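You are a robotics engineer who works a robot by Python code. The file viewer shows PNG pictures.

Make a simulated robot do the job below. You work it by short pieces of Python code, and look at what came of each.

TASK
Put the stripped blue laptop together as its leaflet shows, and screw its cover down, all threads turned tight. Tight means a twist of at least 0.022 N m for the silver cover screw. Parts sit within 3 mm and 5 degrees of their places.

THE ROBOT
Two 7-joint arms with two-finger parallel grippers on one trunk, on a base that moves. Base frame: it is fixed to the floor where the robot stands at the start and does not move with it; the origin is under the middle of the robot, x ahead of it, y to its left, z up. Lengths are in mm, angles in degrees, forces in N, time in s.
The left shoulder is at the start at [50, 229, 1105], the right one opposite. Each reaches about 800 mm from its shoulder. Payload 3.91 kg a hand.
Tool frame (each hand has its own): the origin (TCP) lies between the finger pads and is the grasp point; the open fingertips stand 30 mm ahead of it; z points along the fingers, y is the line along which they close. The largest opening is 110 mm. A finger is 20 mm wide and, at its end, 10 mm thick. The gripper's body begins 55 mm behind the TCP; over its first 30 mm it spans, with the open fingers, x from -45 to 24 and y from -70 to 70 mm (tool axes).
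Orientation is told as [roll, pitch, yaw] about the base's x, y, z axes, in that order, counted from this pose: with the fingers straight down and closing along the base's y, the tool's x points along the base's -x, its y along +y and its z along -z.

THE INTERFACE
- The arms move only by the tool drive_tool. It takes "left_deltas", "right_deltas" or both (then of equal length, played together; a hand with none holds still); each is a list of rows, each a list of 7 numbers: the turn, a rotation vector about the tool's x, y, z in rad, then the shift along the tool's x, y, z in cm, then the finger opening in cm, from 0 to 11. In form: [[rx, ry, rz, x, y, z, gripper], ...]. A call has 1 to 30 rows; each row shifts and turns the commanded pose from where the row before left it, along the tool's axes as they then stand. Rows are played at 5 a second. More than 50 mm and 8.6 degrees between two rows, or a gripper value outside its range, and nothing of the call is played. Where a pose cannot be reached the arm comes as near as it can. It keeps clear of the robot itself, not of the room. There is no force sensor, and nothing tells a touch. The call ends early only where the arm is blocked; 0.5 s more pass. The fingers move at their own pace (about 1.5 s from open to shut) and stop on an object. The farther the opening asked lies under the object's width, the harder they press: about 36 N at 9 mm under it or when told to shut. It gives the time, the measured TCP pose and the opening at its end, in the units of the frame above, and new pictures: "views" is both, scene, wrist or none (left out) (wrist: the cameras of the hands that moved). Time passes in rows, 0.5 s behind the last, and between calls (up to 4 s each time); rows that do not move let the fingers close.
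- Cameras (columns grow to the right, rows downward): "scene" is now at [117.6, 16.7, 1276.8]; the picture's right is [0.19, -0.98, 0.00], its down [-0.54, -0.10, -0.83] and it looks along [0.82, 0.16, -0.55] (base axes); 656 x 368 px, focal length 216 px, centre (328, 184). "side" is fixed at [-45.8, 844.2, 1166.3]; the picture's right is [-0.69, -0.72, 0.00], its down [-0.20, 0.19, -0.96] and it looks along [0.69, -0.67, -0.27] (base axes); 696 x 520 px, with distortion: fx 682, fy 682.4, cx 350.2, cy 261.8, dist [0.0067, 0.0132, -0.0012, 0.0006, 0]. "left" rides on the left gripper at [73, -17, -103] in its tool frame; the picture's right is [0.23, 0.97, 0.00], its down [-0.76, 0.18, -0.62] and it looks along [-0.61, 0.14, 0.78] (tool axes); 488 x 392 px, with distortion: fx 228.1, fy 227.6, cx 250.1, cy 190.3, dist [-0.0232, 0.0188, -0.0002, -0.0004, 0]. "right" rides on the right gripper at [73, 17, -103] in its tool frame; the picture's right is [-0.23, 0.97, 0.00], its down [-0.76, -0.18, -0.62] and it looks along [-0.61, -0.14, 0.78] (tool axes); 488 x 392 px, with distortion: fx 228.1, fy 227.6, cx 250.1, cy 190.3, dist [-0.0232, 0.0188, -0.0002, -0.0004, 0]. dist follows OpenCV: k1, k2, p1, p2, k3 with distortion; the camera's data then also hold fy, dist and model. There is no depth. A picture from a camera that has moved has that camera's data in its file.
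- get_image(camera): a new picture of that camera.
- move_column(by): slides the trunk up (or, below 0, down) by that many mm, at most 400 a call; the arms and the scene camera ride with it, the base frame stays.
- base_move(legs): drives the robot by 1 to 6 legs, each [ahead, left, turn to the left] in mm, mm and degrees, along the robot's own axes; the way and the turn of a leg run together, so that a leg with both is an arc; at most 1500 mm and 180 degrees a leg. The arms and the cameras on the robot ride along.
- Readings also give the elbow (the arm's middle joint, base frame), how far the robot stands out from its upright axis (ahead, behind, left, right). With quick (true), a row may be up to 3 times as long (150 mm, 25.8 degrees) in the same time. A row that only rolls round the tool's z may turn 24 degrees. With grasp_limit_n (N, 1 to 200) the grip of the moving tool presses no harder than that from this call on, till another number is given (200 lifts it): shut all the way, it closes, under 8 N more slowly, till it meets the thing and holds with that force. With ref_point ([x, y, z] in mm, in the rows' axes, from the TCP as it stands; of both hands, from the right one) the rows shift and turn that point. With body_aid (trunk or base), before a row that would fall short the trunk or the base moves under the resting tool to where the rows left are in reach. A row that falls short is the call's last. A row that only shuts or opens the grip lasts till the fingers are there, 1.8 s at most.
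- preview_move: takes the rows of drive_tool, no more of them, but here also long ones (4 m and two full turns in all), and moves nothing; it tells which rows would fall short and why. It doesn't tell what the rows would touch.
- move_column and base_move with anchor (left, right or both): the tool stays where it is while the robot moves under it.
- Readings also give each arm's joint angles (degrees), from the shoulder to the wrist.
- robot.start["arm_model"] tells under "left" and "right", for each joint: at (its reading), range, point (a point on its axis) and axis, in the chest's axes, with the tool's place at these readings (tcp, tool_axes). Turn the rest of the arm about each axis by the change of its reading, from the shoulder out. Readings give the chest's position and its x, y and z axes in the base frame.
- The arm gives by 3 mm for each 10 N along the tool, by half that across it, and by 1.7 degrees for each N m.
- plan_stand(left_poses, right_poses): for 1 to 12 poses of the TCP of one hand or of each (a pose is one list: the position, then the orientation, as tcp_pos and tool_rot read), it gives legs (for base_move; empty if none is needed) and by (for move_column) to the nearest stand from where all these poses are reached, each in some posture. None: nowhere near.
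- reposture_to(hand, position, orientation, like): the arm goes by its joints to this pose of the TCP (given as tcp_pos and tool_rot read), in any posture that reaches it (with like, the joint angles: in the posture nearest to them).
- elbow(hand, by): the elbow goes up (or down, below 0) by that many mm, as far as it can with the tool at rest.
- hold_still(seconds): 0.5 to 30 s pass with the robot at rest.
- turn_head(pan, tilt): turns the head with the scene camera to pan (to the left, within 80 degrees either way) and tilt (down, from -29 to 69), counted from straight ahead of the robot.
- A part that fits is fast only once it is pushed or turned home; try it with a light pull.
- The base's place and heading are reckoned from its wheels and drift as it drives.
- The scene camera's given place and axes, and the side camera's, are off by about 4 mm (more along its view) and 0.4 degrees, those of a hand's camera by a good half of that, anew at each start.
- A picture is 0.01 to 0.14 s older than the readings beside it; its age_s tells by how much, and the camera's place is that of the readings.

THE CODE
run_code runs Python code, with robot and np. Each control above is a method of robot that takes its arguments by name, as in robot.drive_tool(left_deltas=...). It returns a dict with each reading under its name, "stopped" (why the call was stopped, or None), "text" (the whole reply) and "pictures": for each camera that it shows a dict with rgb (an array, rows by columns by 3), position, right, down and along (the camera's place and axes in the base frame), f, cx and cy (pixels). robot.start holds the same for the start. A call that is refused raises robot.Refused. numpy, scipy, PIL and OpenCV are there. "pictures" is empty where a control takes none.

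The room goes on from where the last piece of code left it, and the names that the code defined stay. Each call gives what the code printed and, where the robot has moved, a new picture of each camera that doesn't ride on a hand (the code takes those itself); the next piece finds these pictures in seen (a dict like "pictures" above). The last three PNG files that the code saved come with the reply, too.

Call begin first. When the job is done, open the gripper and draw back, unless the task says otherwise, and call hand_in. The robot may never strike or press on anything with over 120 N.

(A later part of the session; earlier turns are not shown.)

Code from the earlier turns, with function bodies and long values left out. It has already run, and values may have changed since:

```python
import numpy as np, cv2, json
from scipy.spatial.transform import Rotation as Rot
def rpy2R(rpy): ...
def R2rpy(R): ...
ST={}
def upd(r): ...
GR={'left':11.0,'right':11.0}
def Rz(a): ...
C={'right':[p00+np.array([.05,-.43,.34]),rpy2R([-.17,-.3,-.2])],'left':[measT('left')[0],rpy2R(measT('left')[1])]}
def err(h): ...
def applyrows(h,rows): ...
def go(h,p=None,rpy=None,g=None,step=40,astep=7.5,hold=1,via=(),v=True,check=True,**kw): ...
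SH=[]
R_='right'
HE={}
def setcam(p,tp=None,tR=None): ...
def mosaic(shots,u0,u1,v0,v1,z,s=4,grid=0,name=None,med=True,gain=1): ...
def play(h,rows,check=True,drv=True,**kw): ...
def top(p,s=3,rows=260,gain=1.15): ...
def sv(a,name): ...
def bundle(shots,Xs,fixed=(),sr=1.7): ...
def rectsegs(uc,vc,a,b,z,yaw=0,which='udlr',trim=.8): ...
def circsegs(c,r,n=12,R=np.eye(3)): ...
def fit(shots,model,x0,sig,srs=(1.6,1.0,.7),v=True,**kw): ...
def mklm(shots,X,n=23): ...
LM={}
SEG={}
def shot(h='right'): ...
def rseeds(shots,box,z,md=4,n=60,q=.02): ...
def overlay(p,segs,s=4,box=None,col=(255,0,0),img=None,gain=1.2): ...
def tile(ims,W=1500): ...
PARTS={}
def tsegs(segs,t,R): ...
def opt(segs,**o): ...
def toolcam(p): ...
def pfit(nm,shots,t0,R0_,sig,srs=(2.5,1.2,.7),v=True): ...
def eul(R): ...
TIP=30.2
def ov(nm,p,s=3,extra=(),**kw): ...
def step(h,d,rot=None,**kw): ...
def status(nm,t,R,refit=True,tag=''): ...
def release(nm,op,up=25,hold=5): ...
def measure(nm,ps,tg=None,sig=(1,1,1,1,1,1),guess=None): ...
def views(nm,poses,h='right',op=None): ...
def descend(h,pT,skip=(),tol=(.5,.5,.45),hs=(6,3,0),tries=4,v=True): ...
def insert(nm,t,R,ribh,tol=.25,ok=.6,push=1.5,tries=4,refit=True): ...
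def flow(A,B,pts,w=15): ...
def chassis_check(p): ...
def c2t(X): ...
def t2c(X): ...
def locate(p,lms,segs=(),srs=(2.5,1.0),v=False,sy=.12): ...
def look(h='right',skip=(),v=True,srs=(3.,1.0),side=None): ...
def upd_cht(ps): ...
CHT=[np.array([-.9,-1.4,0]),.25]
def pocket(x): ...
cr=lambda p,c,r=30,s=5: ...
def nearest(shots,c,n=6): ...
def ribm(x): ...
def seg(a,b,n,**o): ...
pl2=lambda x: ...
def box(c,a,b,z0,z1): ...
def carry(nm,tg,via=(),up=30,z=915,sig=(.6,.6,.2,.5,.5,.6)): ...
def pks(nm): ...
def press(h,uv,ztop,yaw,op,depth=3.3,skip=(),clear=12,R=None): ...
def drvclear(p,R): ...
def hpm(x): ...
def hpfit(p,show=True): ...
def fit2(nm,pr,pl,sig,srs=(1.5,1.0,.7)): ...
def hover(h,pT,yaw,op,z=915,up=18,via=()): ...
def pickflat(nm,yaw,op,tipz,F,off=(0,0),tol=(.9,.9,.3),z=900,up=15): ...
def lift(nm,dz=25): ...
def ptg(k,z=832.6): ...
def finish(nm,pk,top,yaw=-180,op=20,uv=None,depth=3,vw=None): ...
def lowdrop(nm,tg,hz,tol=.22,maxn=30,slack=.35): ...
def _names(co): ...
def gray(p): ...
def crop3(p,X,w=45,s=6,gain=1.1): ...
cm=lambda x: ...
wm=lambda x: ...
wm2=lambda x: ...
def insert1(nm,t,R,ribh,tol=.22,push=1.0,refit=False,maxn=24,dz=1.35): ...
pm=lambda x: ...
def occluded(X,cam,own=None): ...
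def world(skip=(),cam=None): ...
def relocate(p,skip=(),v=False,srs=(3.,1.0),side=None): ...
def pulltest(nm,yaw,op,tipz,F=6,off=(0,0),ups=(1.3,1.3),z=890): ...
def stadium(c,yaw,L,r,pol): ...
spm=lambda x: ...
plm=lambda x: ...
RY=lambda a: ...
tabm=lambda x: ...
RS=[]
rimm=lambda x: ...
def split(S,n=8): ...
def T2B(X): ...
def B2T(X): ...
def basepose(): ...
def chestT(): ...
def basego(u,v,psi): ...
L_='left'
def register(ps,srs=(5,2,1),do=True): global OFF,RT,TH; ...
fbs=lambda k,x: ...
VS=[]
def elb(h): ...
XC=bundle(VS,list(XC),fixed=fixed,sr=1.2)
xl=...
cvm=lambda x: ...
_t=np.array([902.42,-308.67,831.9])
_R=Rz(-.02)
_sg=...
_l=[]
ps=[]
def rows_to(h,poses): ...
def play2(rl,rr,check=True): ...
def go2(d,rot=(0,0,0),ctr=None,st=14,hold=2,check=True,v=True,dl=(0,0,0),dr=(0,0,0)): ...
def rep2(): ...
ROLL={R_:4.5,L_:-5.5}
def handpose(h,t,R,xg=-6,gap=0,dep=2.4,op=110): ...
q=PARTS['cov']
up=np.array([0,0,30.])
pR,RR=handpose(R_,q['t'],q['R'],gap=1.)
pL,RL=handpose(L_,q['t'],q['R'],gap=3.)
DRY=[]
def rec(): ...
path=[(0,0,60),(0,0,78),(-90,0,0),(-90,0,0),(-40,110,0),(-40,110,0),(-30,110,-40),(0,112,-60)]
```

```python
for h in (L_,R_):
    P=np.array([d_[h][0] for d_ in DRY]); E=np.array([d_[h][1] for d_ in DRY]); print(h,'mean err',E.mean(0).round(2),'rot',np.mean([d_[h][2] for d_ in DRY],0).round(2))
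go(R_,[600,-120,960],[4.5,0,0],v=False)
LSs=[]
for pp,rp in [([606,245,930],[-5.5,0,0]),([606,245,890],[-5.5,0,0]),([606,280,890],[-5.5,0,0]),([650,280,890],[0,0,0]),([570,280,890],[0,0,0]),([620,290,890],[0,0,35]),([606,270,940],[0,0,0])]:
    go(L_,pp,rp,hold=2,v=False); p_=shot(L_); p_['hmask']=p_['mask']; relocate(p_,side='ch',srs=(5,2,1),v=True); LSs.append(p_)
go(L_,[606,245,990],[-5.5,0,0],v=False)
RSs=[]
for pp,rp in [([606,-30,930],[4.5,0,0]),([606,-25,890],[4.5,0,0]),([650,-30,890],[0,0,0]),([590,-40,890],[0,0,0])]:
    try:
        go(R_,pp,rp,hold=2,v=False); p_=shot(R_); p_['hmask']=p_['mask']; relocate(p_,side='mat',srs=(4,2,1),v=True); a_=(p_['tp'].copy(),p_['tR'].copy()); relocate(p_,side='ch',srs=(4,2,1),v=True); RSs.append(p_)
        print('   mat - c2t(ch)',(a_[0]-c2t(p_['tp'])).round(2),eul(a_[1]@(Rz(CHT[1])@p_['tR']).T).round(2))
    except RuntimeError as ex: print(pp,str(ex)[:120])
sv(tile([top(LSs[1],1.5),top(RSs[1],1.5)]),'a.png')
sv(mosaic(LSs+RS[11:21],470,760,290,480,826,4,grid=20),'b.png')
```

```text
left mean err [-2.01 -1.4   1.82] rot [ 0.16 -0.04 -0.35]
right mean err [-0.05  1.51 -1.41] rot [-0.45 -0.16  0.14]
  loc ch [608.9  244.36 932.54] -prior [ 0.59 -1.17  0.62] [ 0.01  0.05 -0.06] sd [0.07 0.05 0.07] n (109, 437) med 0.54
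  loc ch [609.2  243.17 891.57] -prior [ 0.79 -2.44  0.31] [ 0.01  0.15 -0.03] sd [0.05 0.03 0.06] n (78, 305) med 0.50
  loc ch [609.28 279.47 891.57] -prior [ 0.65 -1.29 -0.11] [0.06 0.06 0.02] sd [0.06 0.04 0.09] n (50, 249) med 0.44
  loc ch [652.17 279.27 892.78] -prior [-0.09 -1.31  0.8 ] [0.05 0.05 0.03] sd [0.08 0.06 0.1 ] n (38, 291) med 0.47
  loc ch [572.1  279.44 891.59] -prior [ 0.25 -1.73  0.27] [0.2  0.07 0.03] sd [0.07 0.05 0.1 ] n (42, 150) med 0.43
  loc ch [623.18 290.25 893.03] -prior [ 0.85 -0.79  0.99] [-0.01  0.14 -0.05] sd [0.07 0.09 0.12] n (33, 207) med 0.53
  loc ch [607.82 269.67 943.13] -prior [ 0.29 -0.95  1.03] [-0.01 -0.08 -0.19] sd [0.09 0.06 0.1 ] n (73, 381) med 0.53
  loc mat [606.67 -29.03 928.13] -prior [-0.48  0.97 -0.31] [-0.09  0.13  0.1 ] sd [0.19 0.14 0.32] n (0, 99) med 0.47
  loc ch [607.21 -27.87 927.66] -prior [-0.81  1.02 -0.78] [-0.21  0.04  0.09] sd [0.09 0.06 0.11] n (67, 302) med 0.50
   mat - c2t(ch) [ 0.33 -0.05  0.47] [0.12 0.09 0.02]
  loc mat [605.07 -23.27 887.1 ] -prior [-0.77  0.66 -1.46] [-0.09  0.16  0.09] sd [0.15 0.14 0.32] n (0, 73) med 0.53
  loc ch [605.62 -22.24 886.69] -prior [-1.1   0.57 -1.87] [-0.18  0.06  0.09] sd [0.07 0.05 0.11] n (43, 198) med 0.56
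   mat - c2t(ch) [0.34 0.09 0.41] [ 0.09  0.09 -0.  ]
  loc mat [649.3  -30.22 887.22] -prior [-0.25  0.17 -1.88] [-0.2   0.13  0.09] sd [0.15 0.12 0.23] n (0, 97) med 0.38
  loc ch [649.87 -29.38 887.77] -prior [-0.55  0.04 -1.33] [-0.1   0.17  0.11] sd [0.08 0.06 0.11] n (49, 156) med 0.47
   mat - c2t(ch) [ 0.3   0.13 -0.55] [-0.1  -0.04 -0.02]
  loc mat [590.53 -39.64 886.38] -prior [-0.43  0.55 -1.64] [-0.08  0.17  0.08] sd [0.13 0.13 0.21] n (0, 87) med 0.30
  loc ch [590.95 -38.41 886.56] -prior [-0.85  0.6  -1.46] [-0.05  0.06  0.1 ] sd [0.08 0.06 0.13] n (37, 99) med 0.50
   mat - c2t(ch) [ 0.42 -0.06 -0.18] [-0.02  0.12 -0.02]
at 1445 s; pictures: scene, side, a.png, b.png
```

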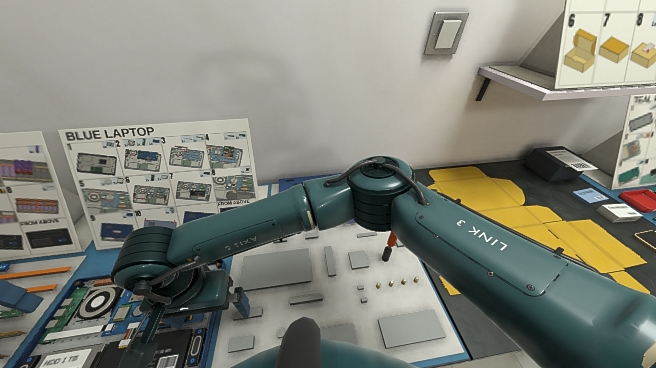

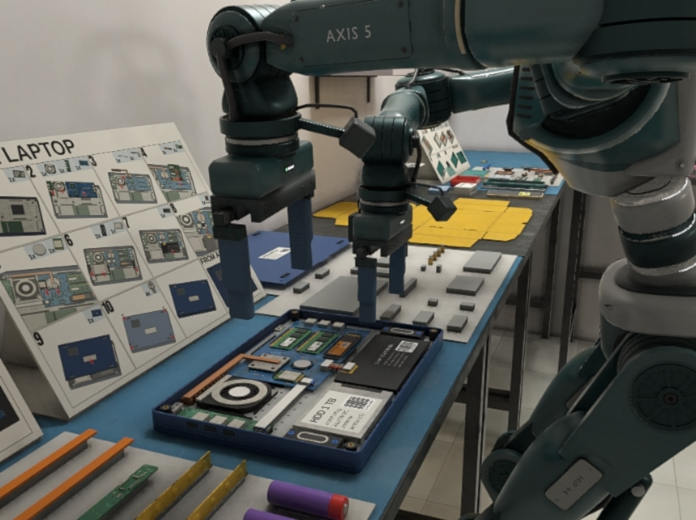

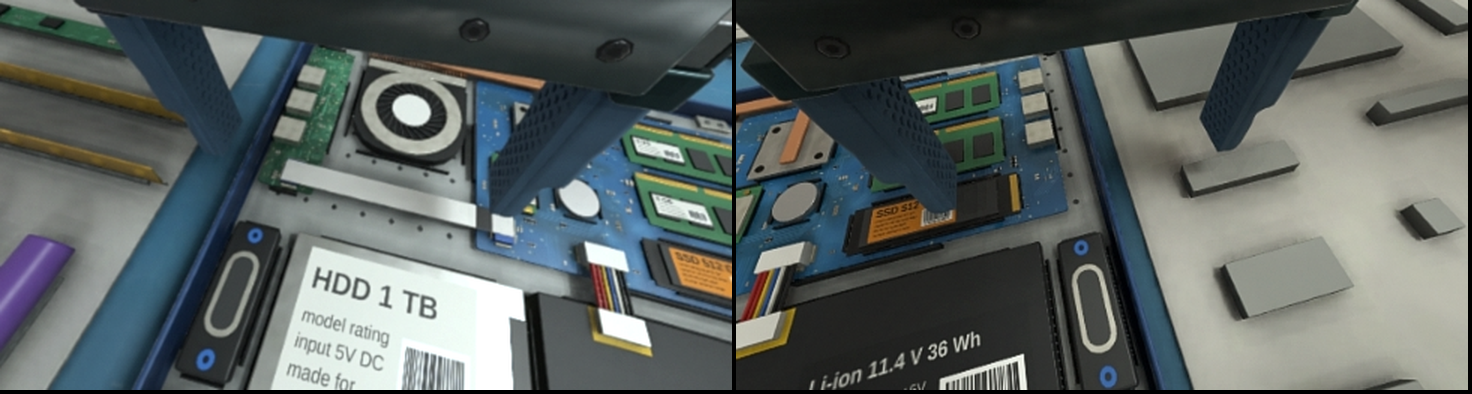

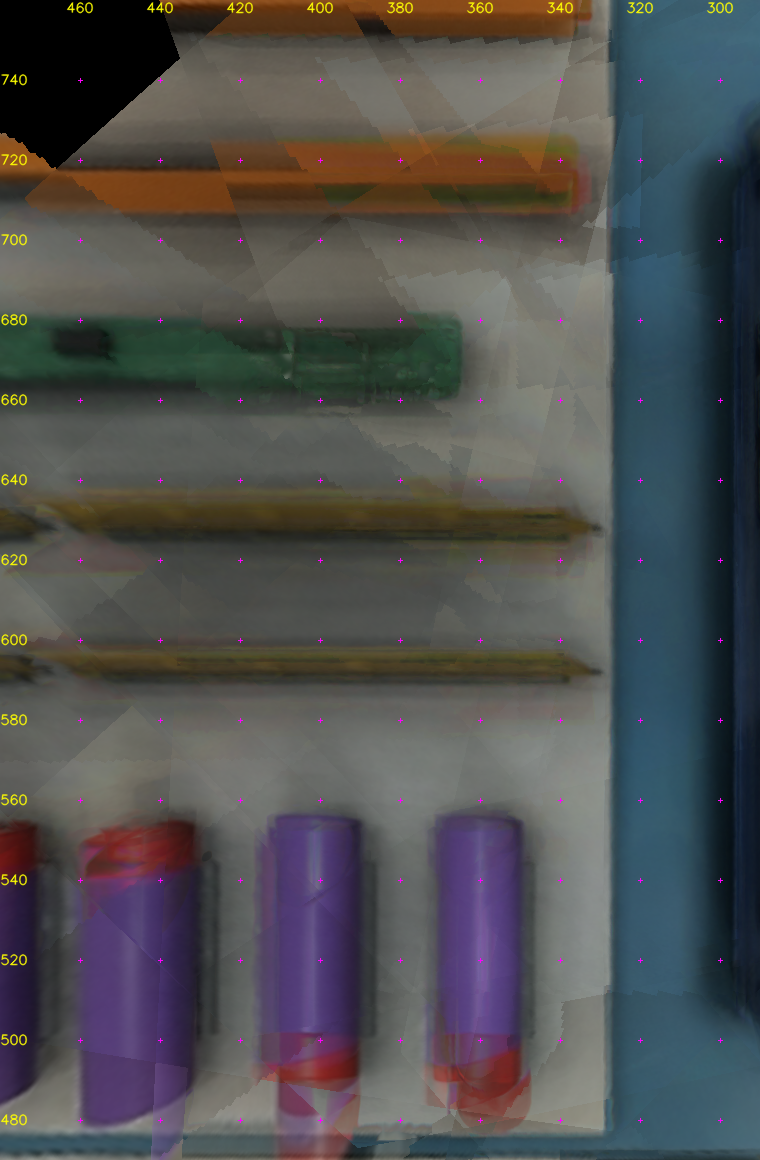

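```python
CHT[0]=CHT[0]+[.35,.03,0]
seedsL=[]
for z_ in (826,834): seedsL+=rseeds(LSs,(520,740,322,440),z_,md=6,n=40,q=.01)
XL=bundle(LSs,seedsL,fixed=range(len(LSs)),sr=2.5); XL=np.array([X for X in XL if 820<X[2]<850])
keep=[]
for X in XL:
    if all(np.linalg.norm(X-Y)>3 for Y in keep): keep.append(X)
LM['left']=[l for l in (mklm(LSs,X,23) for X in keep) if l]; print(len(LM['left']),[np.round(l[0],0).tolist() for l in LM['left']])
em=lambda x:split([seg([490,x[0],x[1]],[740,x[0]+x[2],x[1]],[0,-1,0],pol=-1,occ=False)],10)
xe=fit(LSs+RS[11:21],em,[328,823,0],[1,1,1],srs=(2,1,.6),v='left mat edge'); SEG['left']=em(xe)
def loc_left(p,v=True,srs=(4,2,1)):
    m0=p['mask']; p['mask']=p.get('hmask',m0); p.pop('m1',None); p['side']='ch'
    pr=.4*p['cp']+.6*p['tcp']; Rp=Rot.from_matrix([p['R'],p['cR']]).mean([.6,.4]).as_matrix(); p['prior'],p['Rprior']=t2c(pr),Rz(-CHT[1])@Rp
    locate(p,LM['left'],SEG['left'],srs=srs,v=v,sy=.2); p['mask']=m0; p.pop('m1',None); return p
for p_ in LSs[:3]:
    a_=(p_['tp'].copy(),p_['tR'].copy()); loc_left(p_); print('    diff',(p_['tp']-a_[0]).round(2)); setcam(p_,*a_)
```

```text
pts 8 good 8 med err 0.14 per shot [7, 4, 8, 3, 6, 8, 8]
7 [[627.0, 330.0, 825.0], [591.0, 329.0, 824.0], [590.0, 339.0, 824.0], [554.0, 388.0, 830.0], [554.0, 349.0, 829.0], [553.0, 352.0, 839.0], [553.0, 392.0, 838.0]]
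left mat edge [328.75 822.61  -0.89] sd [0.02 0.04 0.04] n 633 med 0.11
  loc ch [608.94 244.53 932.51] -prior [ 0.98 -0.97  0.59] [0.03 0.   0.  ] sd [0.26 0.22 0.4 ] n (6, 28) med 0.13
    diff [ 0.05  0.16 -0.04]
  loc ch [609.03 242.97 892.05] -prior [ 0.96 -2.61  0.79] [-0.    0.02 -0.04] sd [0.24 0.27 0.44] n (4, 20) med 0.34
    diff [-0.19 -0.21  0.47]
  loc ch [609.3  279.57 891.62] -prior [ 1.01 -1.16 -0.06] [0.03 0.02 0.05] sd [0.16 0.13 0.26] n (7, 28) med 0.21
    diff [0.01 0.12 0.05]
at 1445 s; pictures: none, as the robot has not moved
```

```python
C[L_]=[C[L_][0]+[-1.2,-1.5,0],Rz(-.35)@C[L_][1]]
q=PARTS['cov']; pR,RR=handpose(R_,q['t'],q['R'],xg=-3,gap=1.); pL,RL=handpose(L_,q['t'],q['R'],xg=-3,gap=3.)
go(R_,pR+[0,0,22],RR,via=[([600,-60,960],None),([620,-200,1030],RR),([800,-417,1030],None),([890,-417,960],None)],step=15,hold=2)
go(L_,pL+[0,0,22],RL,via=[([620,120,1010],None),([740,-200,1010],None),([850,-205,960],RL)],step=15,hold=2)
def relcov(h,v=True):
    p=look(h,v=False,side='mat',srs=(4,2,1)); return p
for h,pt,Rt in((R_,pR,RR),(L_,pL,RL)):
    p=relcov(h); print(h,(p['tp']-pt).round(2),np.degrees(Rot.from_matrix(p['tR']@Rt.T).as_rotvec()).round(2),p['n'],p['sd'].round(2),'med %.2f'%p['med'],(p['tp']-p['tcp']).round(1))
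sv(tile([ov('cov',p_,2,box=(0,488,0,250)) for p_ in SH[-2:]]),'a.png')
```

```text
r cmd [ 899.4 -417.2  885.9] [ 4.5  0.  -0. ] err [ 0.6  1.4 -2.2] [-0.3   0.2   0.07] open 109.9 J [  78   19  -84   50  -96   82 -153] t 1449.9
l cmd [ 899.5 -197.5  886.8] [-5.5  0.  -0. ] err [1.7 0.1 1.6] [ 0.3  -0.2   0.07] open 110.1 J [ 76   7 -76  47  75 -85  42] t 1455.2
right [ 0.58  1.55 20.59] [-0.3   0.06  0.11] (39, 62) [0.09 0.07 0.08] med 0.17 [-0.1  0.4  0.4]
left [ 1.86  0.45 24.18] [ 0.18 -0.06  0.25] (39, 56) [0.1  0.07 0.09] med 0.22 [0.2 0.3 0.6]
at 1455 s; pictures: scene, side, a.png
```

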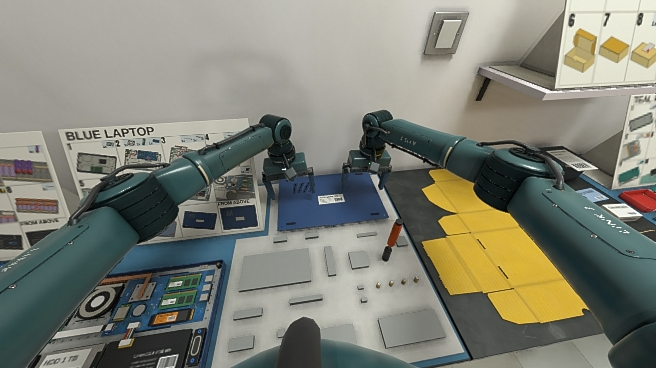

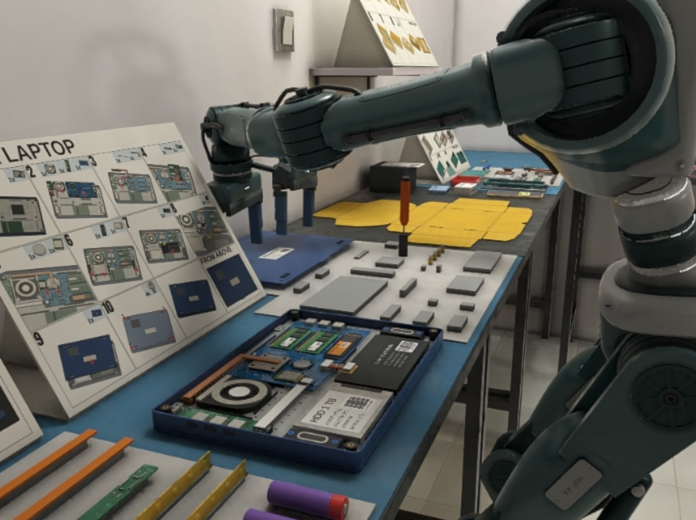

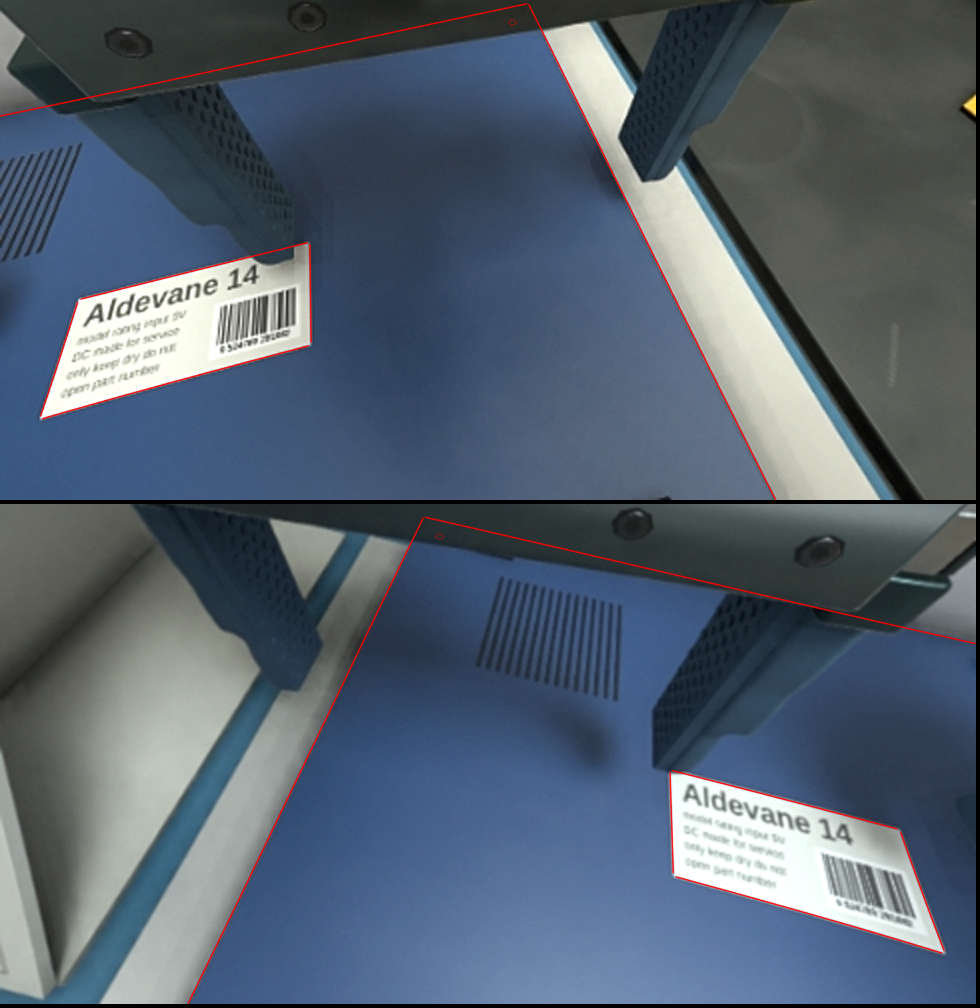

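```python
pR,RR=handpose(R_,q['t'],q['R'],xg=-2,gap=2.,dep=2.6); pL,RL=handpose(L_,q['t'],q['R'],xg=-2,gap=3.,dep=2.6)
step(L_,np.zeros(3),rot=[0,0,-.2])
pr0=descend(R_,pR,tol=(1.,.7,.4),tries=6,hs=(9,3,0)); pl0=descend(L_,pL,tol=(1.,.9,.4),tries=6,hs=(9,3,0))
rep2(); print('vis-cmd R',(pr0['tp']-pr0['cp']).round(2),'L',(pl0['tp']-pl0['cp']).round(2))
def incov(h,v=True,sig=(1.5,3,1,.7,.7,.5)):
    p=shot(h); q=PARTS['cov']; g=q['g'][h]
    g=q['g'][h]=pfit('cov',[toolcam(p)],*g,sig,srs=(3,1.2,.7),v=False); s=1 if h==L_ else -1
    tipc=g[1].T@(np.array([0,s*p['open']/2,TIP])-g[0]); inn=g[1].T@(np.array([0,-s*p['open']/2,TIP])-g[0])
    if v: print('  ',h,'outer tip in cover',tipc.round(2),'inner tip z %.1f'%inn[2],'tool rpy in cover',R2rpy(g[1].T).round(2),'op',p['open'])
    return p
q['g']={h:(p_['tR'].T@(q['t']-p_['tp']),p_['tR'].T@q['R']) for h,p_ in((R_,pr0),(L_,pl0))}
incov(R_); incov(L_)
GR[L_]=10.2; play(L_,[[0,0,0,0,0,0,10.2]]*3,check=False,drv=False,grasp_limit_n=10); rep2()
GR[L_]=7.5; play(L_,[[0,0,0,0,0,0,7.5]]*6,check=False,drv=False); rep2()
a_=incov(R_); b_=incov(L_)
sv(tile([top(b_,1.5),top(a_,1.5)]),'a.png')
```

```text
descend e [-0.17 -0.32  0.06] n (31, 42) [4.22 0.13 0.06]
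  descend e [0.29 0.51 0.12] n (34, 37) [-5.4   0.   -0.25]
mid [ 899.2 -309.   863.8] L [ 1.3 -0.1  0.8] [-0.  -0.1 -0.1] R [-0.9  1.3 -1.6] [-0.3  0.2  0.1] L-R [ 2.2 -1.3  2.5] op 110.1 109.9 t 1460.1
vis-cmd R [ 0.37  1.92 -1.18] L [1.97 0.13 1.74]
   right outer tip in cover [  -1.77 -161.81   -2.22] inner tip z 5.9 tool rpy in cover [4.21 0.05 0.09] op 109.9
   left outer tip in cover [ -2.19 162.59  -2.45] inner tip z 7.8 tool rpy in cover [-5.32  0.08 -0.2 ] op 110.1
mid [ 899.2 -309.   863.8] L [ 1.3 -0.1  0.9] [-0.  -0.1 -0.1] R [-0.9  1.3 -1.6] [-0.3  0.2  0.1] L-R [ 2.2 -1.3  2.6] op 102.6 109.9 t 1461.3
mid [ 899.2 -309.   863.8] L [ 2.3  5.7 -0.9] [0.8 0.1 0.4] R [ 0.3 -2.8 -2.1] [-1.1  0.3 -0.2] L-R [2.  8.6 1.3] op 77.0 109.9 t 1464.7
   right outer tip in cover [  -1.59 -159.48   -2.34] inner tip z 4.2 tool rpy in cover [ 3.4   0.11 -0.01] op 109.9
   left outer tip in cover [ -1.35 143.79  -3.48] inner tip z 3.5 tool rpy in cover [-5.22  0.37  0.12] op 77.0
at 1465 s; pictures: scene, side, a.png
```

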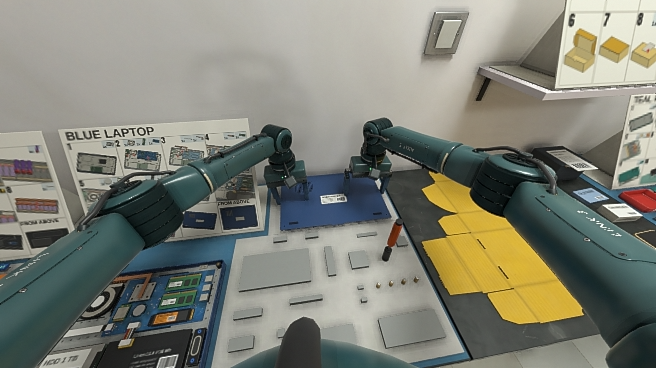

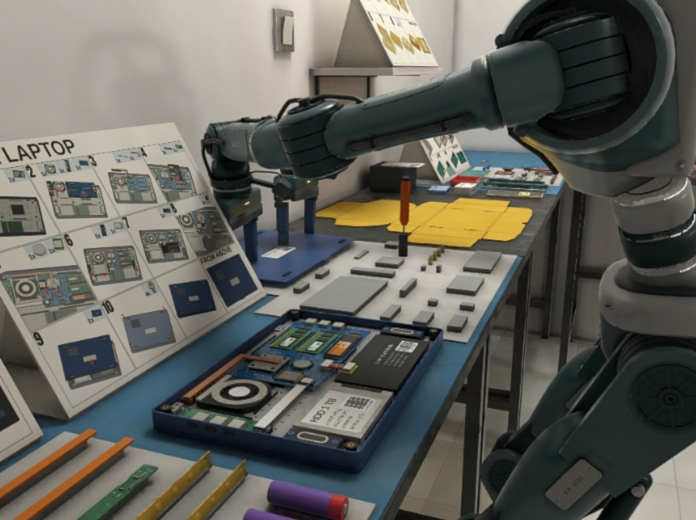

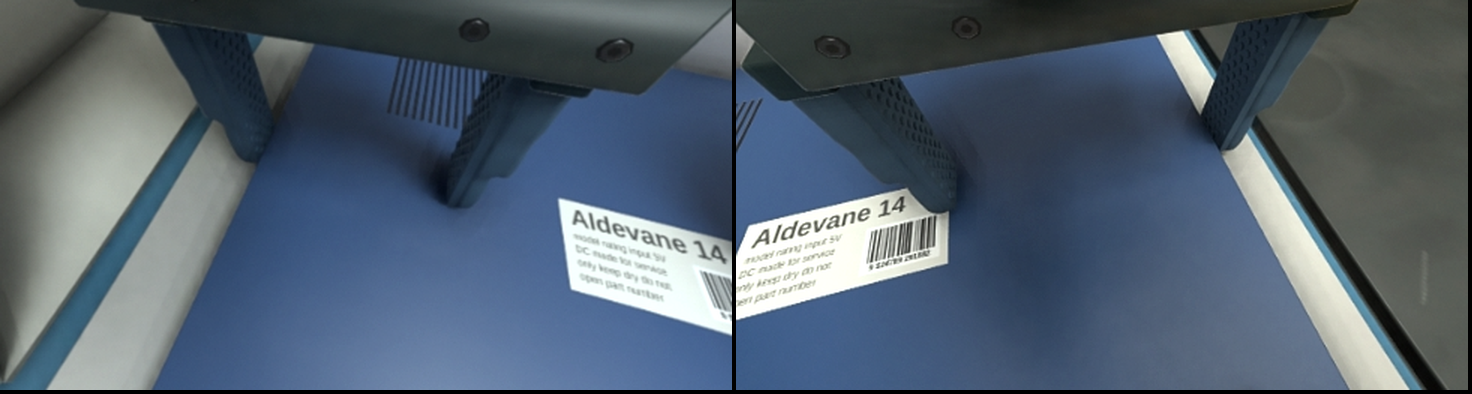

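```python
def seedcov(h,dep=3.):
    s=1 if h==L_ else -1; gt,gR=PARTS['cov']['g'][h]; tip=np.array([0,s*ST[h+'_opening']/2,TIP]); c=gR.T@(tip-gt); PARTS['cov']['g'][h]=(tip-gR@[c[0],s*159.6,c[2]],gR)
q['g'][L_]=(pl0['tR'].T@(q['t']-pl0['tp']),(Rot.from_euler('x',.8,degrees=True).as_matrix()@pl0['tR']).T@q['R']); seedcov(L_); incov(L_); incov(L_)
GR[L_]=6.5
for k in range(3):
    go2([0,0,0],dl=(0,-2.5,0),hold=3,check=False); seedcov(L_); b_=incov(L_)
a_=incov(R_)
sv(tile([overlay(toolcam(p_),tsegs(q['segs'],*q['g'][p_['h']]),2,box=(0,488,0,250)) for p_ in (b_,a_)]),'a.png')
```

```text
left outer tip in cover [ -2.01 159.1   -1.96] inner tip z 4.3 tool rpy in cover [-4.68  0.16  0.38] op 77.0
   left outer tip in cover [ -2.11 159.12  -1.82] inner tip z 4.4 tool rpy in cover [-4.64  0.1   0.42] op 77.0
mid [ 899.2 -310.2  863.8] L [3.1 6.4 1. ] [1.5 0.2 0.6] R [ 1.6 -6.1 -1.8] [-1.5  0.2 -0.3] L-R [ 1.5 12.5  2.9] op 71.5 109.9 t 1465.8
   left outer tip in cover [ -2.07 159.09  -1.8 ] inner tip z 3.1 tool rpy in cover [-3.94  0.01  0.57] op 71.5
mid [ 899.2 -311.5  863.8] L [3.8 8.4 0.4] [ 1.3 -0.   0.3] R [ 0.6 -6.9 -2.5] [-1.6  0.3 -0.3] L-R [ 3.2 15.3  3. ] op 71.7 110.0 t 1467.7
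   left outer tip in cover [ -2.03 159.02  -1.85] inner tip z 3.4 tool rpy in cover [-4.19 -0.01  0.46] op 71.7
mid [ 899.2 -312.7  863.8] L [ 3.4 10.2 -0.2] [ 1.5 -0.1  0.4] R [ 1.  -8.2 -3.1] [-1.8  0.2 -0.4] L-R [ 2.4 18.3  3. ] op 71.7 110.0 t 1469.6
   left outer tip in cover [ -2.04 158.91  -1.84] inner tip z 3.3 tool rpy in cover [-4.1  -0.03  0.48] op 71.7
   right outer tip in cover [  -1.54 -159.45   -2.27] inner tip z 2.6 tool rpy in cover [ 2.55  0.   -0.05] op 110.0
at 1471 s; pictures: scene, side, a.png
```

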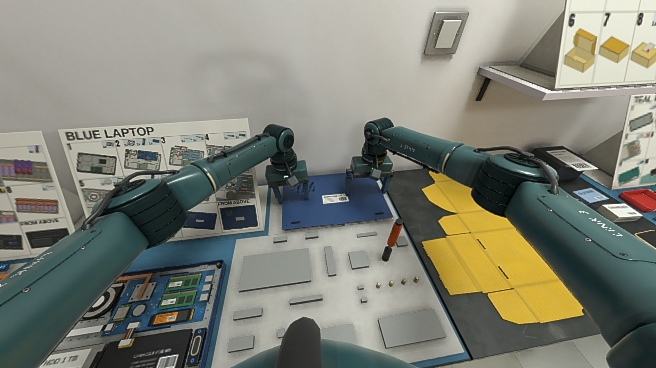

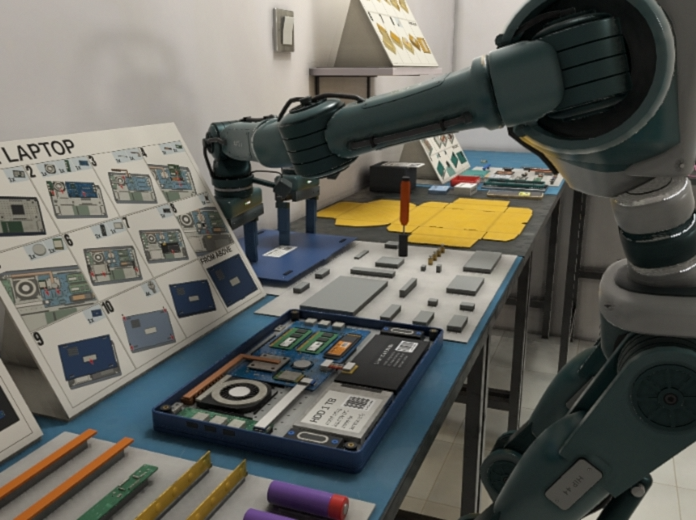

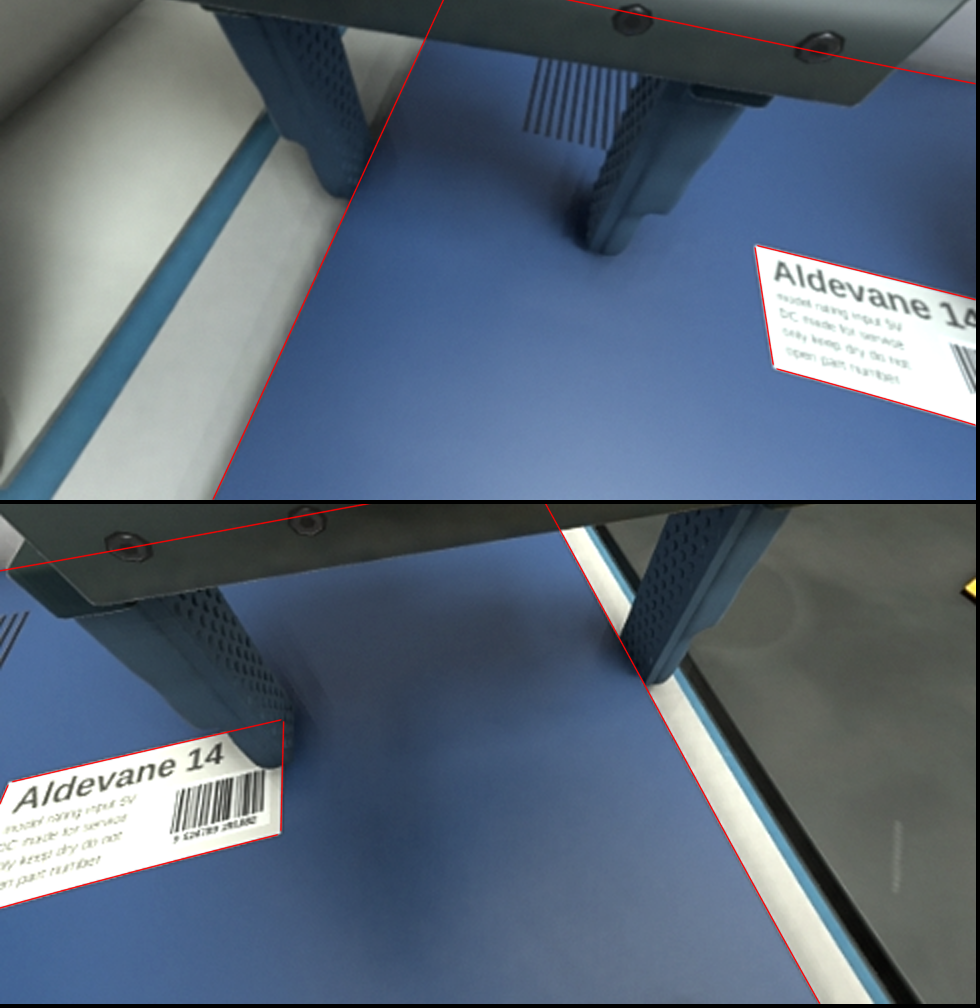

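```python
go2([0,0,0],dl=(0,2.5,0),dr=(0,-3,0),hold=3,check=False); seedcov(L_); incov(L_); incov(R_)
go2([-1.5,0,4],hold=2,check=False); incov(L_); incov(R_)
go2([-1.5,0,8],hold=2,check=False,st=6); incov(L_); incov(R_)
upd(robot.hold_still(seconds=6)); b_=incov(L_); a_=incov(R_)
sv(tile([overlay(toolcam(p_),tsegs(q['segs'],*q['g'][p_['h']]),2,box=(0,488,0,250)) for p_ in (b_,a_)]),'a.png')
```

```text
mid [ 899.2 -313.   863.8] L [ 3.5  7.9 -0.2] [ 1.4 -0.   0.2] R [ 0.5 -6.5 -2.7] [-1.5  0.2 -0.2] L-R [ 3.  14.3  2.6] op 68.7 110.0 t 1474.0
   left outer tip in cover [ -2.08 159.01  -1.85] inner tip z 3.1 tool rpy in cover [-4.16 -0.05  0.34] op 68.7
   right outer tip in cover [  -1.56 -159.48   -2.27] inner tip z 3.1 tool rpy in cover [ 2.8   0.02 -0.05] op 110.0
mid [ 897.7 -313.   867.8] L [ 2.7  7.9 -0.4] [ 1.4 -0.   0.2] R [ 0.7 -6.6 -1.6] [-1.5  0.2 -0.2] L-R [ 2.  14.5  1.3] op 68.7 110.0 t 1474.7
   left outer tip in cover [ -2.13 159.03  -1.78] inner tip z 2.9 tool rpy in cover [-3.88 -0.12  0.37] op 68.7
   right outer tip in cover [  -1.57 -159.48   -2.29] inner tip z 3.5 tool rpy in cover [ 3.01  0.03 -0.07] op 110.0
mid [ 896.2 -313.   875.8] L [ 2.5  7.6 -0.4] [ 1.4 -0.   0.2] R [ 1.  -6.1 -0.7] [-1.6  0.2 -0.3] L-R [ 1.5 13.7  0.4] op 68.8 110.0 t 1475.6
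   left outer tip in cover [ -2.21 159.05  -1.67] inner tip z 2.9 tool rpy in cover [-3.81 -0.2   0.29] op 68.8
   right outer tip in cover [  -1.57 -159.48   -2.31] inner tip z 3.5 tool rpy in cover [ 3.    0.05 -0.19] op 110.0
   left outer tip in cover [ -2.2  159.06  -1.69] inner tip z 2.9 tool rpy in cover [-3.8  -0.22  0.29] op 68.8
   right outer tip in cover [  -1.59 -159.48   -2.31] inner tip z 3.5 tool rpy in cover [ 3.02  0.06 -0.18] op 110.0
at 1482 s; pictures: scene, side, a.png
```

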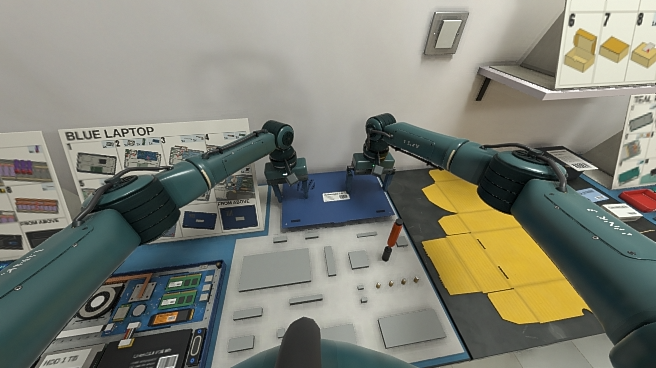

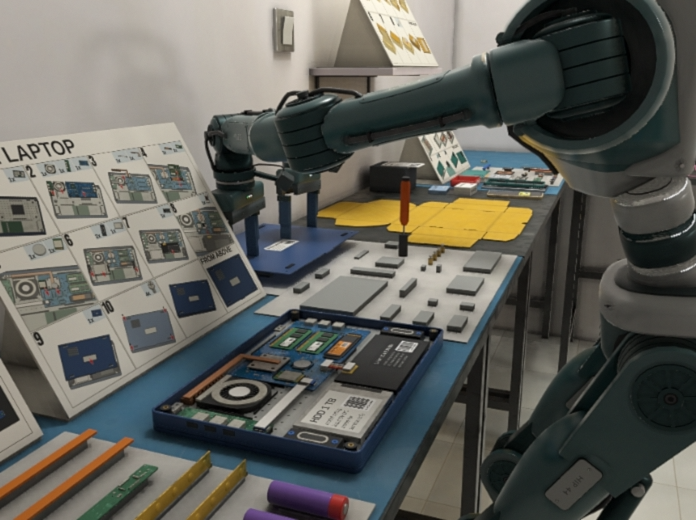

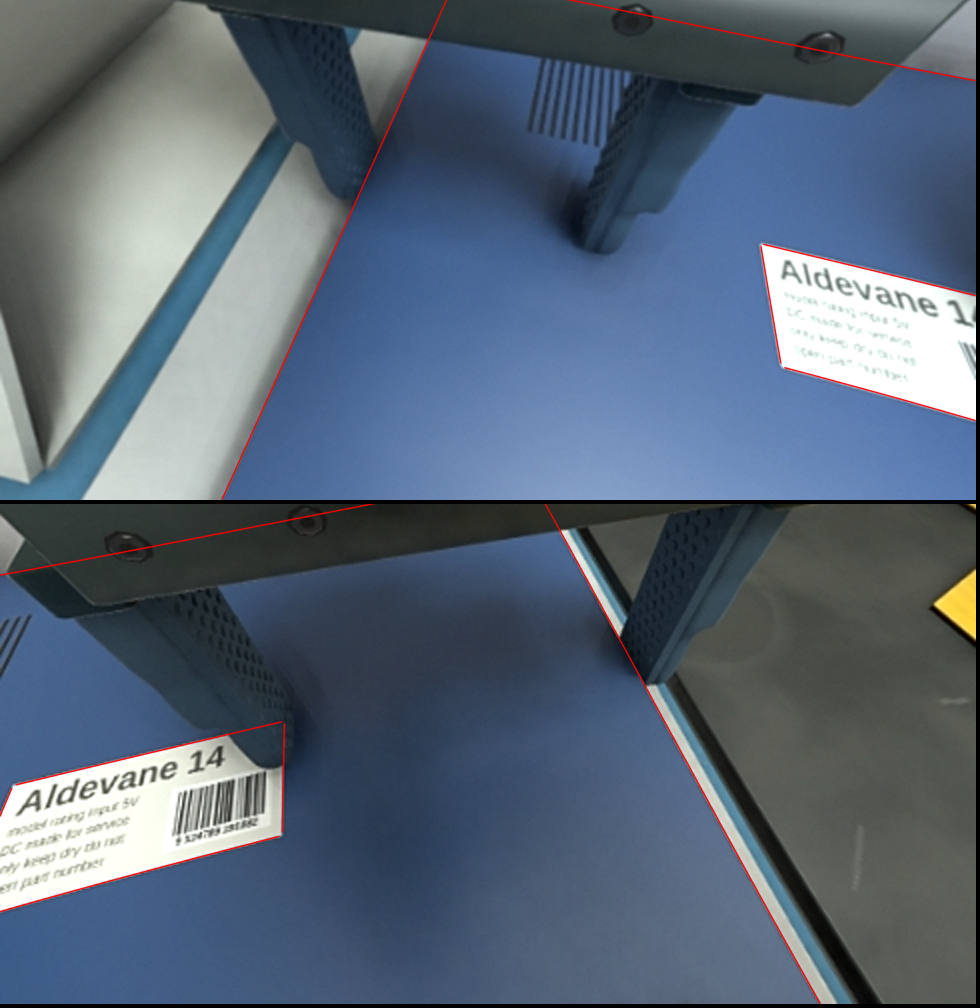

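```python
def chk():
    for h in (L_,R_): seedcov(h) if h==L_ else None; incov(h)
    for h in (L_,R_):
        s=1 if h==L_ else -1; g=q['g'][h]; c=g[1].T@(np.array([0,s*ST[h+'_opening']/2,TIP])-g[0])
        if c[2]>-1.0 or abs(R2rpy(g[1].T)[1])>2: raise RuntimeError('slipping')
for d in [(-15,0,15),(-60,0,10),(0,0,60),(0,0,72)]:
    go2(d,st=10); chk()
```

```text
mid [ 881.2 -313.   890.8] L [ 3.2  7.1 -0.5] [ 1.4 -0.   0.2] R [-0.  -6.4 -1.3] [-1.5  0.3 -0.3] L-R [ 3.2 13.6  0.9] op 68.8 110.0 t 1483.0
   left outer tip in cover [ -2.16 159.07  -1.68] inner tip z 2.9 tool rpy in cover [-3.79 -0.19  0.41] op 68.8
   right outer tip in cover [  -1.27 -159.1    -3.53] inner tip z 2.9 tool rpy in cover [ 3.34 -0.22  0.02] op 110.0
mid [ 821.2 -313.   900.8] L [3.5 7.  0.7] [ 1.8 -0.2  0.3] R [ 2.4 -5.9 -0.5] [-1.8  0.1 -0.3] L-R [ 1.  12.9  1.3] op 69.0 110.0 t 1485.1
   left outer tip in cover [ -2.14 158.99  -1.69] inner tip z 2.5 tool rpy in cover [-3.45 -0.22  0.35] op 69.0
   right outer tip in cover [  -1.49 -159.42   -2.45] inner tip z 3.2 tool rpy in cover [ 2.97  0.11 -0.07] op 110.0
mid [ 821.2 -313.   960.8] L [4.2 8.  0.2] [ 1.8 -0.1  0.3] R [ 0.6 -6.  -2.6] [-1.7  0.3 -0.4] L-R [ 3.6 13.9  2.9] op 69.4 110.0 t 1487.2
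   left outer tip in cover [ -2.15 159.13  -1.59] inner tip z 3.1 tool rpy in cover [-3.84 -0.18  0.54] op 69.4
   right outer tip in cover [  -1.46 -159.46   -2.44] inner tip z 2.5 tool rpy in cover [2.57 0.3  0.06] op 110.0
mid [ 821.2 -313.  1032.8] L [3.9 7.  1.3] [ 1.9 -0.1  0.3] R [ 0.  -5.3 -1.9] [-1.7  0.3 -0.4] L-R [ 3.9 12.4  3.3] op 69.5 110.0 t 1489.7
   left outer tip in cover [ -2.17 159.09  -1.66] inner tip z 3.0 tool rpy in cover [-3.82 -0.18  0.46] op 69.5
   right outer tip in cover [  -1.51 -159.44   -2.32] inner tip z 2.4 tool rpy in cover [ 2.45  0.16 -0.06] op 110.0
at 1490 s; pictures: scene, side
```

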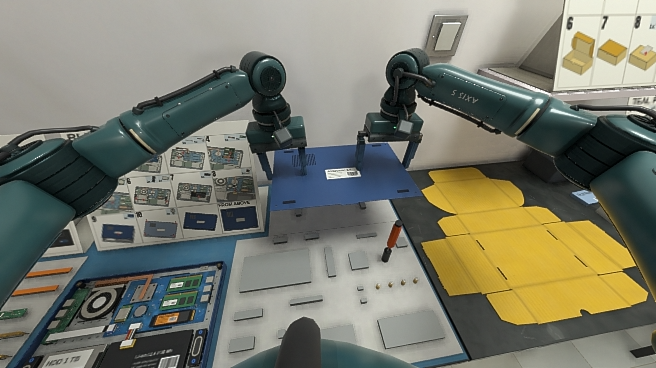

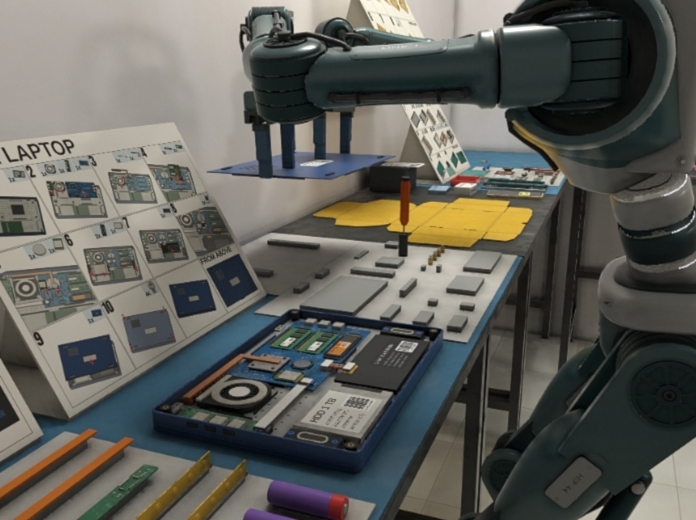

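```python
go2([0,0,0],dr=(0,-1.5,0),check=False); chk()
for d in [(-75,0,0),(-55,60,0),(-10,120,0),(0,0,-100)]:
    go2(d,st=10); chk()
print(elb(L_),elb(R_))
```

```text
mid [ 821.2 -313.7 1032.8] L [4.4 7.1 0.2] [ 1.7 -0.1  0.2] R [ 0.4 -4.3 -3.9] [-1.7  0.2 -0.4] L-R [ 4.  11.4  4.2] op 69.2 110.0 t 1490.4
   left outer tip in cover [ -2.15 159.06  -1.66] inner tip z 3.2 tool rpy in cover [-3.99 -0.17  0.43] op 69.2
   right outer tip in cover [  -1.52 -159.45   -2.32] inner tip z 2.6 tool rpy in cover [ 2.55  0.18 -0.  ] op 110.0
mid [ 746.2 -313.7 1032.8] L [3.9 8.3 1.1] [ 1.7 -0.1  0.4] R [ 1.  -5.4 -1.8] [-1.8  0.2 -0.3] L-R [ 2.9 13.7  3. ] op 69.5 110.0 t 1492.9
   left outer tip in cover [ -2.23 159.05  -1.62] inner tip z 2.9 tool rpy in cover [-3.76 -0.21  0.35] op 69.5
   right outer tip in cover [  -1.51 -159.41   -2.43] inner tip z 2.6 tool rpy in cover [ 2.62  0.15 -0.2 ] op 110.0
mid [ 691.2 -253.7 1032.8] L [2.7 5.6 1.5] [1.8 0.1 0.3] R [ 1.5 -3.9 -3.4] [-2.   0.3 -0.2] L-R [1.2 9.5 5. ] op 69.8 110.0 t 1495.6
   left outer tip in cover [ -2.32 158.72  -2.42] inner tip z 2.4 tool rpy in cover [-3.98 -0.56  0.56] op 69.8
   right outer tip in cover [  -1.47 -159.42   -2.49] inner tip z 1.8 tool rpy in cover [2.23 0.25 0.02] op 110.0
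mid [ 681.2 -133.7 1032.8] L [2.9 7.  0.5] [ 1.9 -0.1  0.4] R [ 1.3 -4.2 -4.4] [-1.8  0.3 -0.2] L-R [ 1.6 11.2  5. ] op 69.8 110.0 t 1499.3
   left outer tip in cover [ -2.02 159.02  -1.71] inner tip z 3.3 tool rpy in cover [-4.11 -0.07  0.35] op 69.8
   right outer tip in cover [  -1.57 -159.41   -2.27] inner tip z 1.8 tool rpy in cover [ 2.12 -0.09 -0.14] op 110.0
mid [ 681.2 -133.7  932.8] L [0.7 6.8 3.1] [ 1.8 -0.1  0.4] R [ 1.7 -4.9 -3.4] [-1.5  0.2 -0. ] L-R [-1.  11.7  6.6] op 69.5 110.0 t 1502.4
   left outer tip in cover [ -2.06 158.98  -1.67] inner tip z 3.8 tool rpy in cover [-4.54 -0.09  0.1 ] op 69.5
   right outer tip in cover [  -1.58 -159.43   -2.26] inner tip z 1.8 tool rpy in cover [ 2.11 -0.13 -0.25] op 110.0
[ 534.  260. 1117.] [ 628. -554. 1119.]
at 1502 s; pictures: scene, side
```

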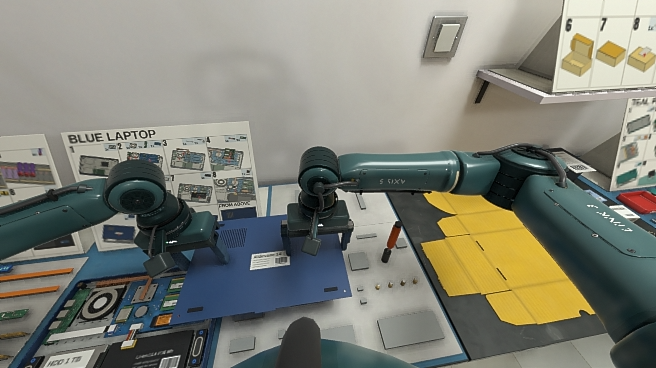

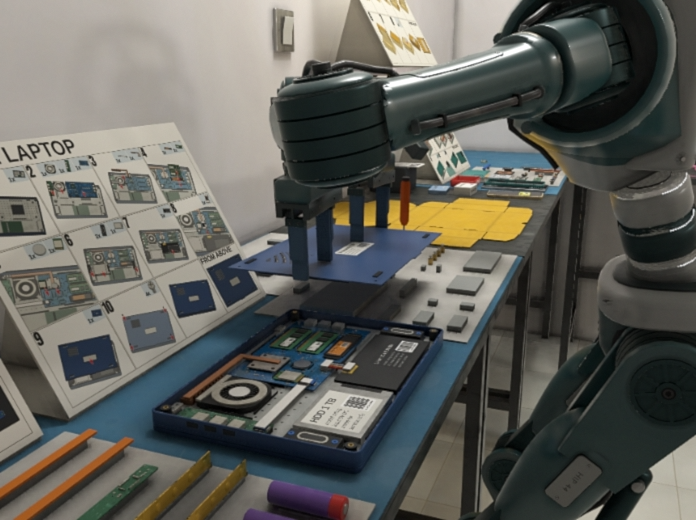

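```python
GR[L_]=4.0
go2([0,0,-33],dl=(0,0,-3),dr=(0,0,3),st=8); chk()
r=basego(basepose()[0][0]-8,basepose()[0][1]+20,basepose()[1]); rep2(); chk()
```

```text
mid [ 681.2 -133.7  899.8] L [1.6 7.7 2. ] [1.6 0.1 0.5] R [ 0.4 -4.5 -4.9] [-1.8  0.2 -0.3] L-R [ 1.2 12.2  7. ] op 69.2 110.0 t 1504.2
   left outer tip in cover [ -1.96 159.06  -1.88] inner tip z 2.4 tool rpy in cover [-3.52 -0.08  0.07] op 69.2
   right outer tip in cover [  -1.55 -159.44   -2.26] inner tip z 3.5 tool rpy in cover [ 3.01 -0.14 -0.37] op 110.0
stopped None
base [ 292.3 -198.     0. ] -3.15 chest [ 293.9 -197.5 1171.7] -3.11
right [ 676.8 -224.6  903.8] [array([-0.31, -2.86, -3.54]), array([-1.8 ,  0.21, -0.33])]
left [674.8  -3.5 895.8] [array([-2.06,  7.57,  1.83]), array([1.6 , 0.  , 0.47])]
mid [ 675.8 -114.   899.8] L [-2.1  7.6  1.8] [1.6 0.  0.5] R [-0.3 -2.9 -3.5] [-1.8  0.2 -0.3] L-R [-1.8 10.4  5.4] op 69.0 110.0 t 1508.5
   left outer tip in cover [ -1.86 158.95  -1.97] inner tip z 2.3 tool rpy in cover [-3.55  0.01  0.03] op 69.0
   right outer tip in cover [  -1.58 -159.45   -2.26] inner tip z 3.5 tool rpy in cover [ 3.02 -0.16 -0.39] op 110.0
at 1510 s; pictures: scene, side
```

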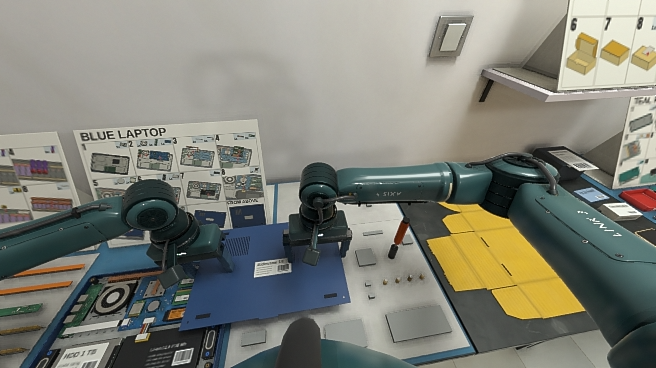

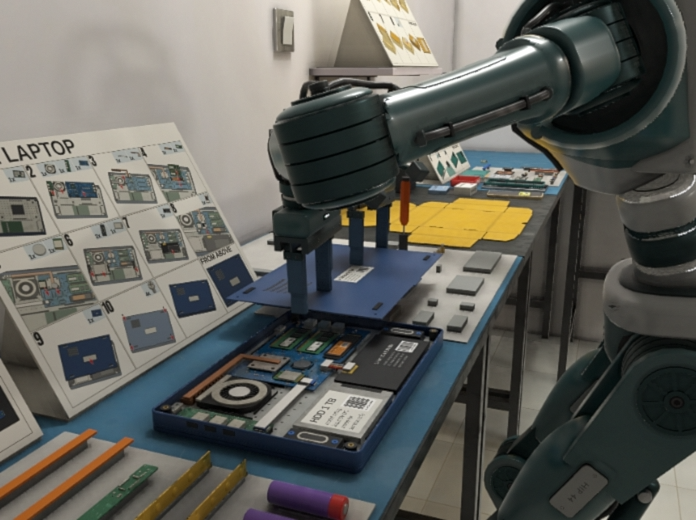

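```python
b_,ps_=basepose(); r=basego(b_[0]-66,b_[1]+245,ps_); rep2(); chk()
def covmask(p):
    m=p['mask'].copy(); gt,gR=q['g'][p['h']]; t,Rc=HE[p['h']]
    xs=np.linspace(-113,113,30); P=np.array([[a,b,c] for a in xs for b in np.linspace(-162,162,30) for c in(0,1.6)])@gR.T+gt; cc=(P-t)@Rc.T; cc=cc[cc[:,2]>15]
    cv2.fillConvexPoly(m,cv2.convexHull(np.round(np.c_[cc[:,0]/cc[:,2]*228+249.6,cc[:,1]/cc[:,2]*227.6+189.8]).astype(np.int32)),0); return m
PARTS['cov']['held']='both'
def cover_pose(v=True,srs=(5,2,1)):
    pl=incov(L_,v=False); pr=incov(R_,v=False); out={}
    for p in (pl,pr):
        p['hmask']=covmask(p)
        if p['h']==L_: loc_left(p,v=v,srs=srs); tp,tR=p['tp'],p['tR']
        else: relocate(p,side='mat',v=v,srs=srs); tp,tR=t2c(p['tp']),Rz(-CHT[1])@p['tR']
        gt,gR=q['g'][p['h']]; s=1 if p['h']==L_ else -1; out[p['h']]=(tp+tR@(gt+gR@[0,s*160,0]),tR@gR)
    a,b=out[L_][0],out[R_][0]; c=(a+b)/2; yaw=-np.degrees(np.arctan2(a[0]-b[0],a[1]-b[1])); roll=np.degrees(np.arctan2(a[2]-b[2],a[1]-b[1]))
    print('  edges L',(a-[CV[0],CV[1]+160,CV[2]]).round(2),'R',(b-[CV[0],CV[1]-160,CV[2]]).round(2),'span %.2f'%np.linalg.norm(a-b),'yaw %.2f roll %.2f'%(yaw,roll),'by cam',eul(out[L_][1]).round(2),eul(out[R_][1]).round(2))
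    return a,b,pl,pr,(eul(out[L_][1])[1]+eul(out[R_][1])[1])/2
CV=np.array([612.18,133.52,842.45])
a,b,pl,pr,pit=cover_pose()
sv(tile([overlay(pl,SEG['left']+[s for l in LM['left'] for s in circsegs(l[0],1.5,6)],2,box=(0,488,0,260)),overlay(pr,SEG['foam'],2,box=(0,488,0,260))]),'a.png')
```

```text
stopped None
base [226.4  49.    0. ] -2.95 chest [ 228.6   49.3 1173.3] -3.03
right [611.   23.8 903.8] [array([-1.7 , -4.36, -5.34]), array([-1.9 , -0.  , -0.33])]
left [608.2 244.9 895.8] [array([0.55, 8.2 , 2.53]), array([1.5 , 0.01, 0.47])]
mid [609.6 134.3 899.8] L [0.5 8.2 2.5] [1.5 0.  0.5] R [-1.7 -4.4 -5.3] [-1.9 -0.  -0.3] L-R [ 2.2 12.6  7.9] op 69.0 110.0 t 1516.0
   left outer tip in cover [ -1.93 159.    -1.86] inner tip z 2.4 tool rpy in cover [-3.53 -0.03  0.04] op 69.0
   right outer tip in cover [  -1.57 -159.44   -2.29] inner tip z 3.5 tool rpy in cover [ 3.03 -0.21 -0.39] op 110.0
  loc ch [610.27 252.57 898.77] -prior [0.27 1.68 1.48] [ 0.02  0.03 -0.12] sd [0.25 0.27 0.45] n (4, 18) med 0.24
  loc mat [609.25  21.14 901.36] -prior [-0.71  0.    0.73] [ 0.    0.04 -0.03] sd [0.2  1.5  0.37] n (0, 45) med 0.34
  edges L [ 0.03 -7.93 25.3 ] R [-0.9  -5.01 27.82] span 317.09 yaw -0.17 roll -0.46 by cam [-1.05  0.06 -0.09] [0.34 0.25 0.16]
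at 1519 s; pictures: scene, side, a.png
```

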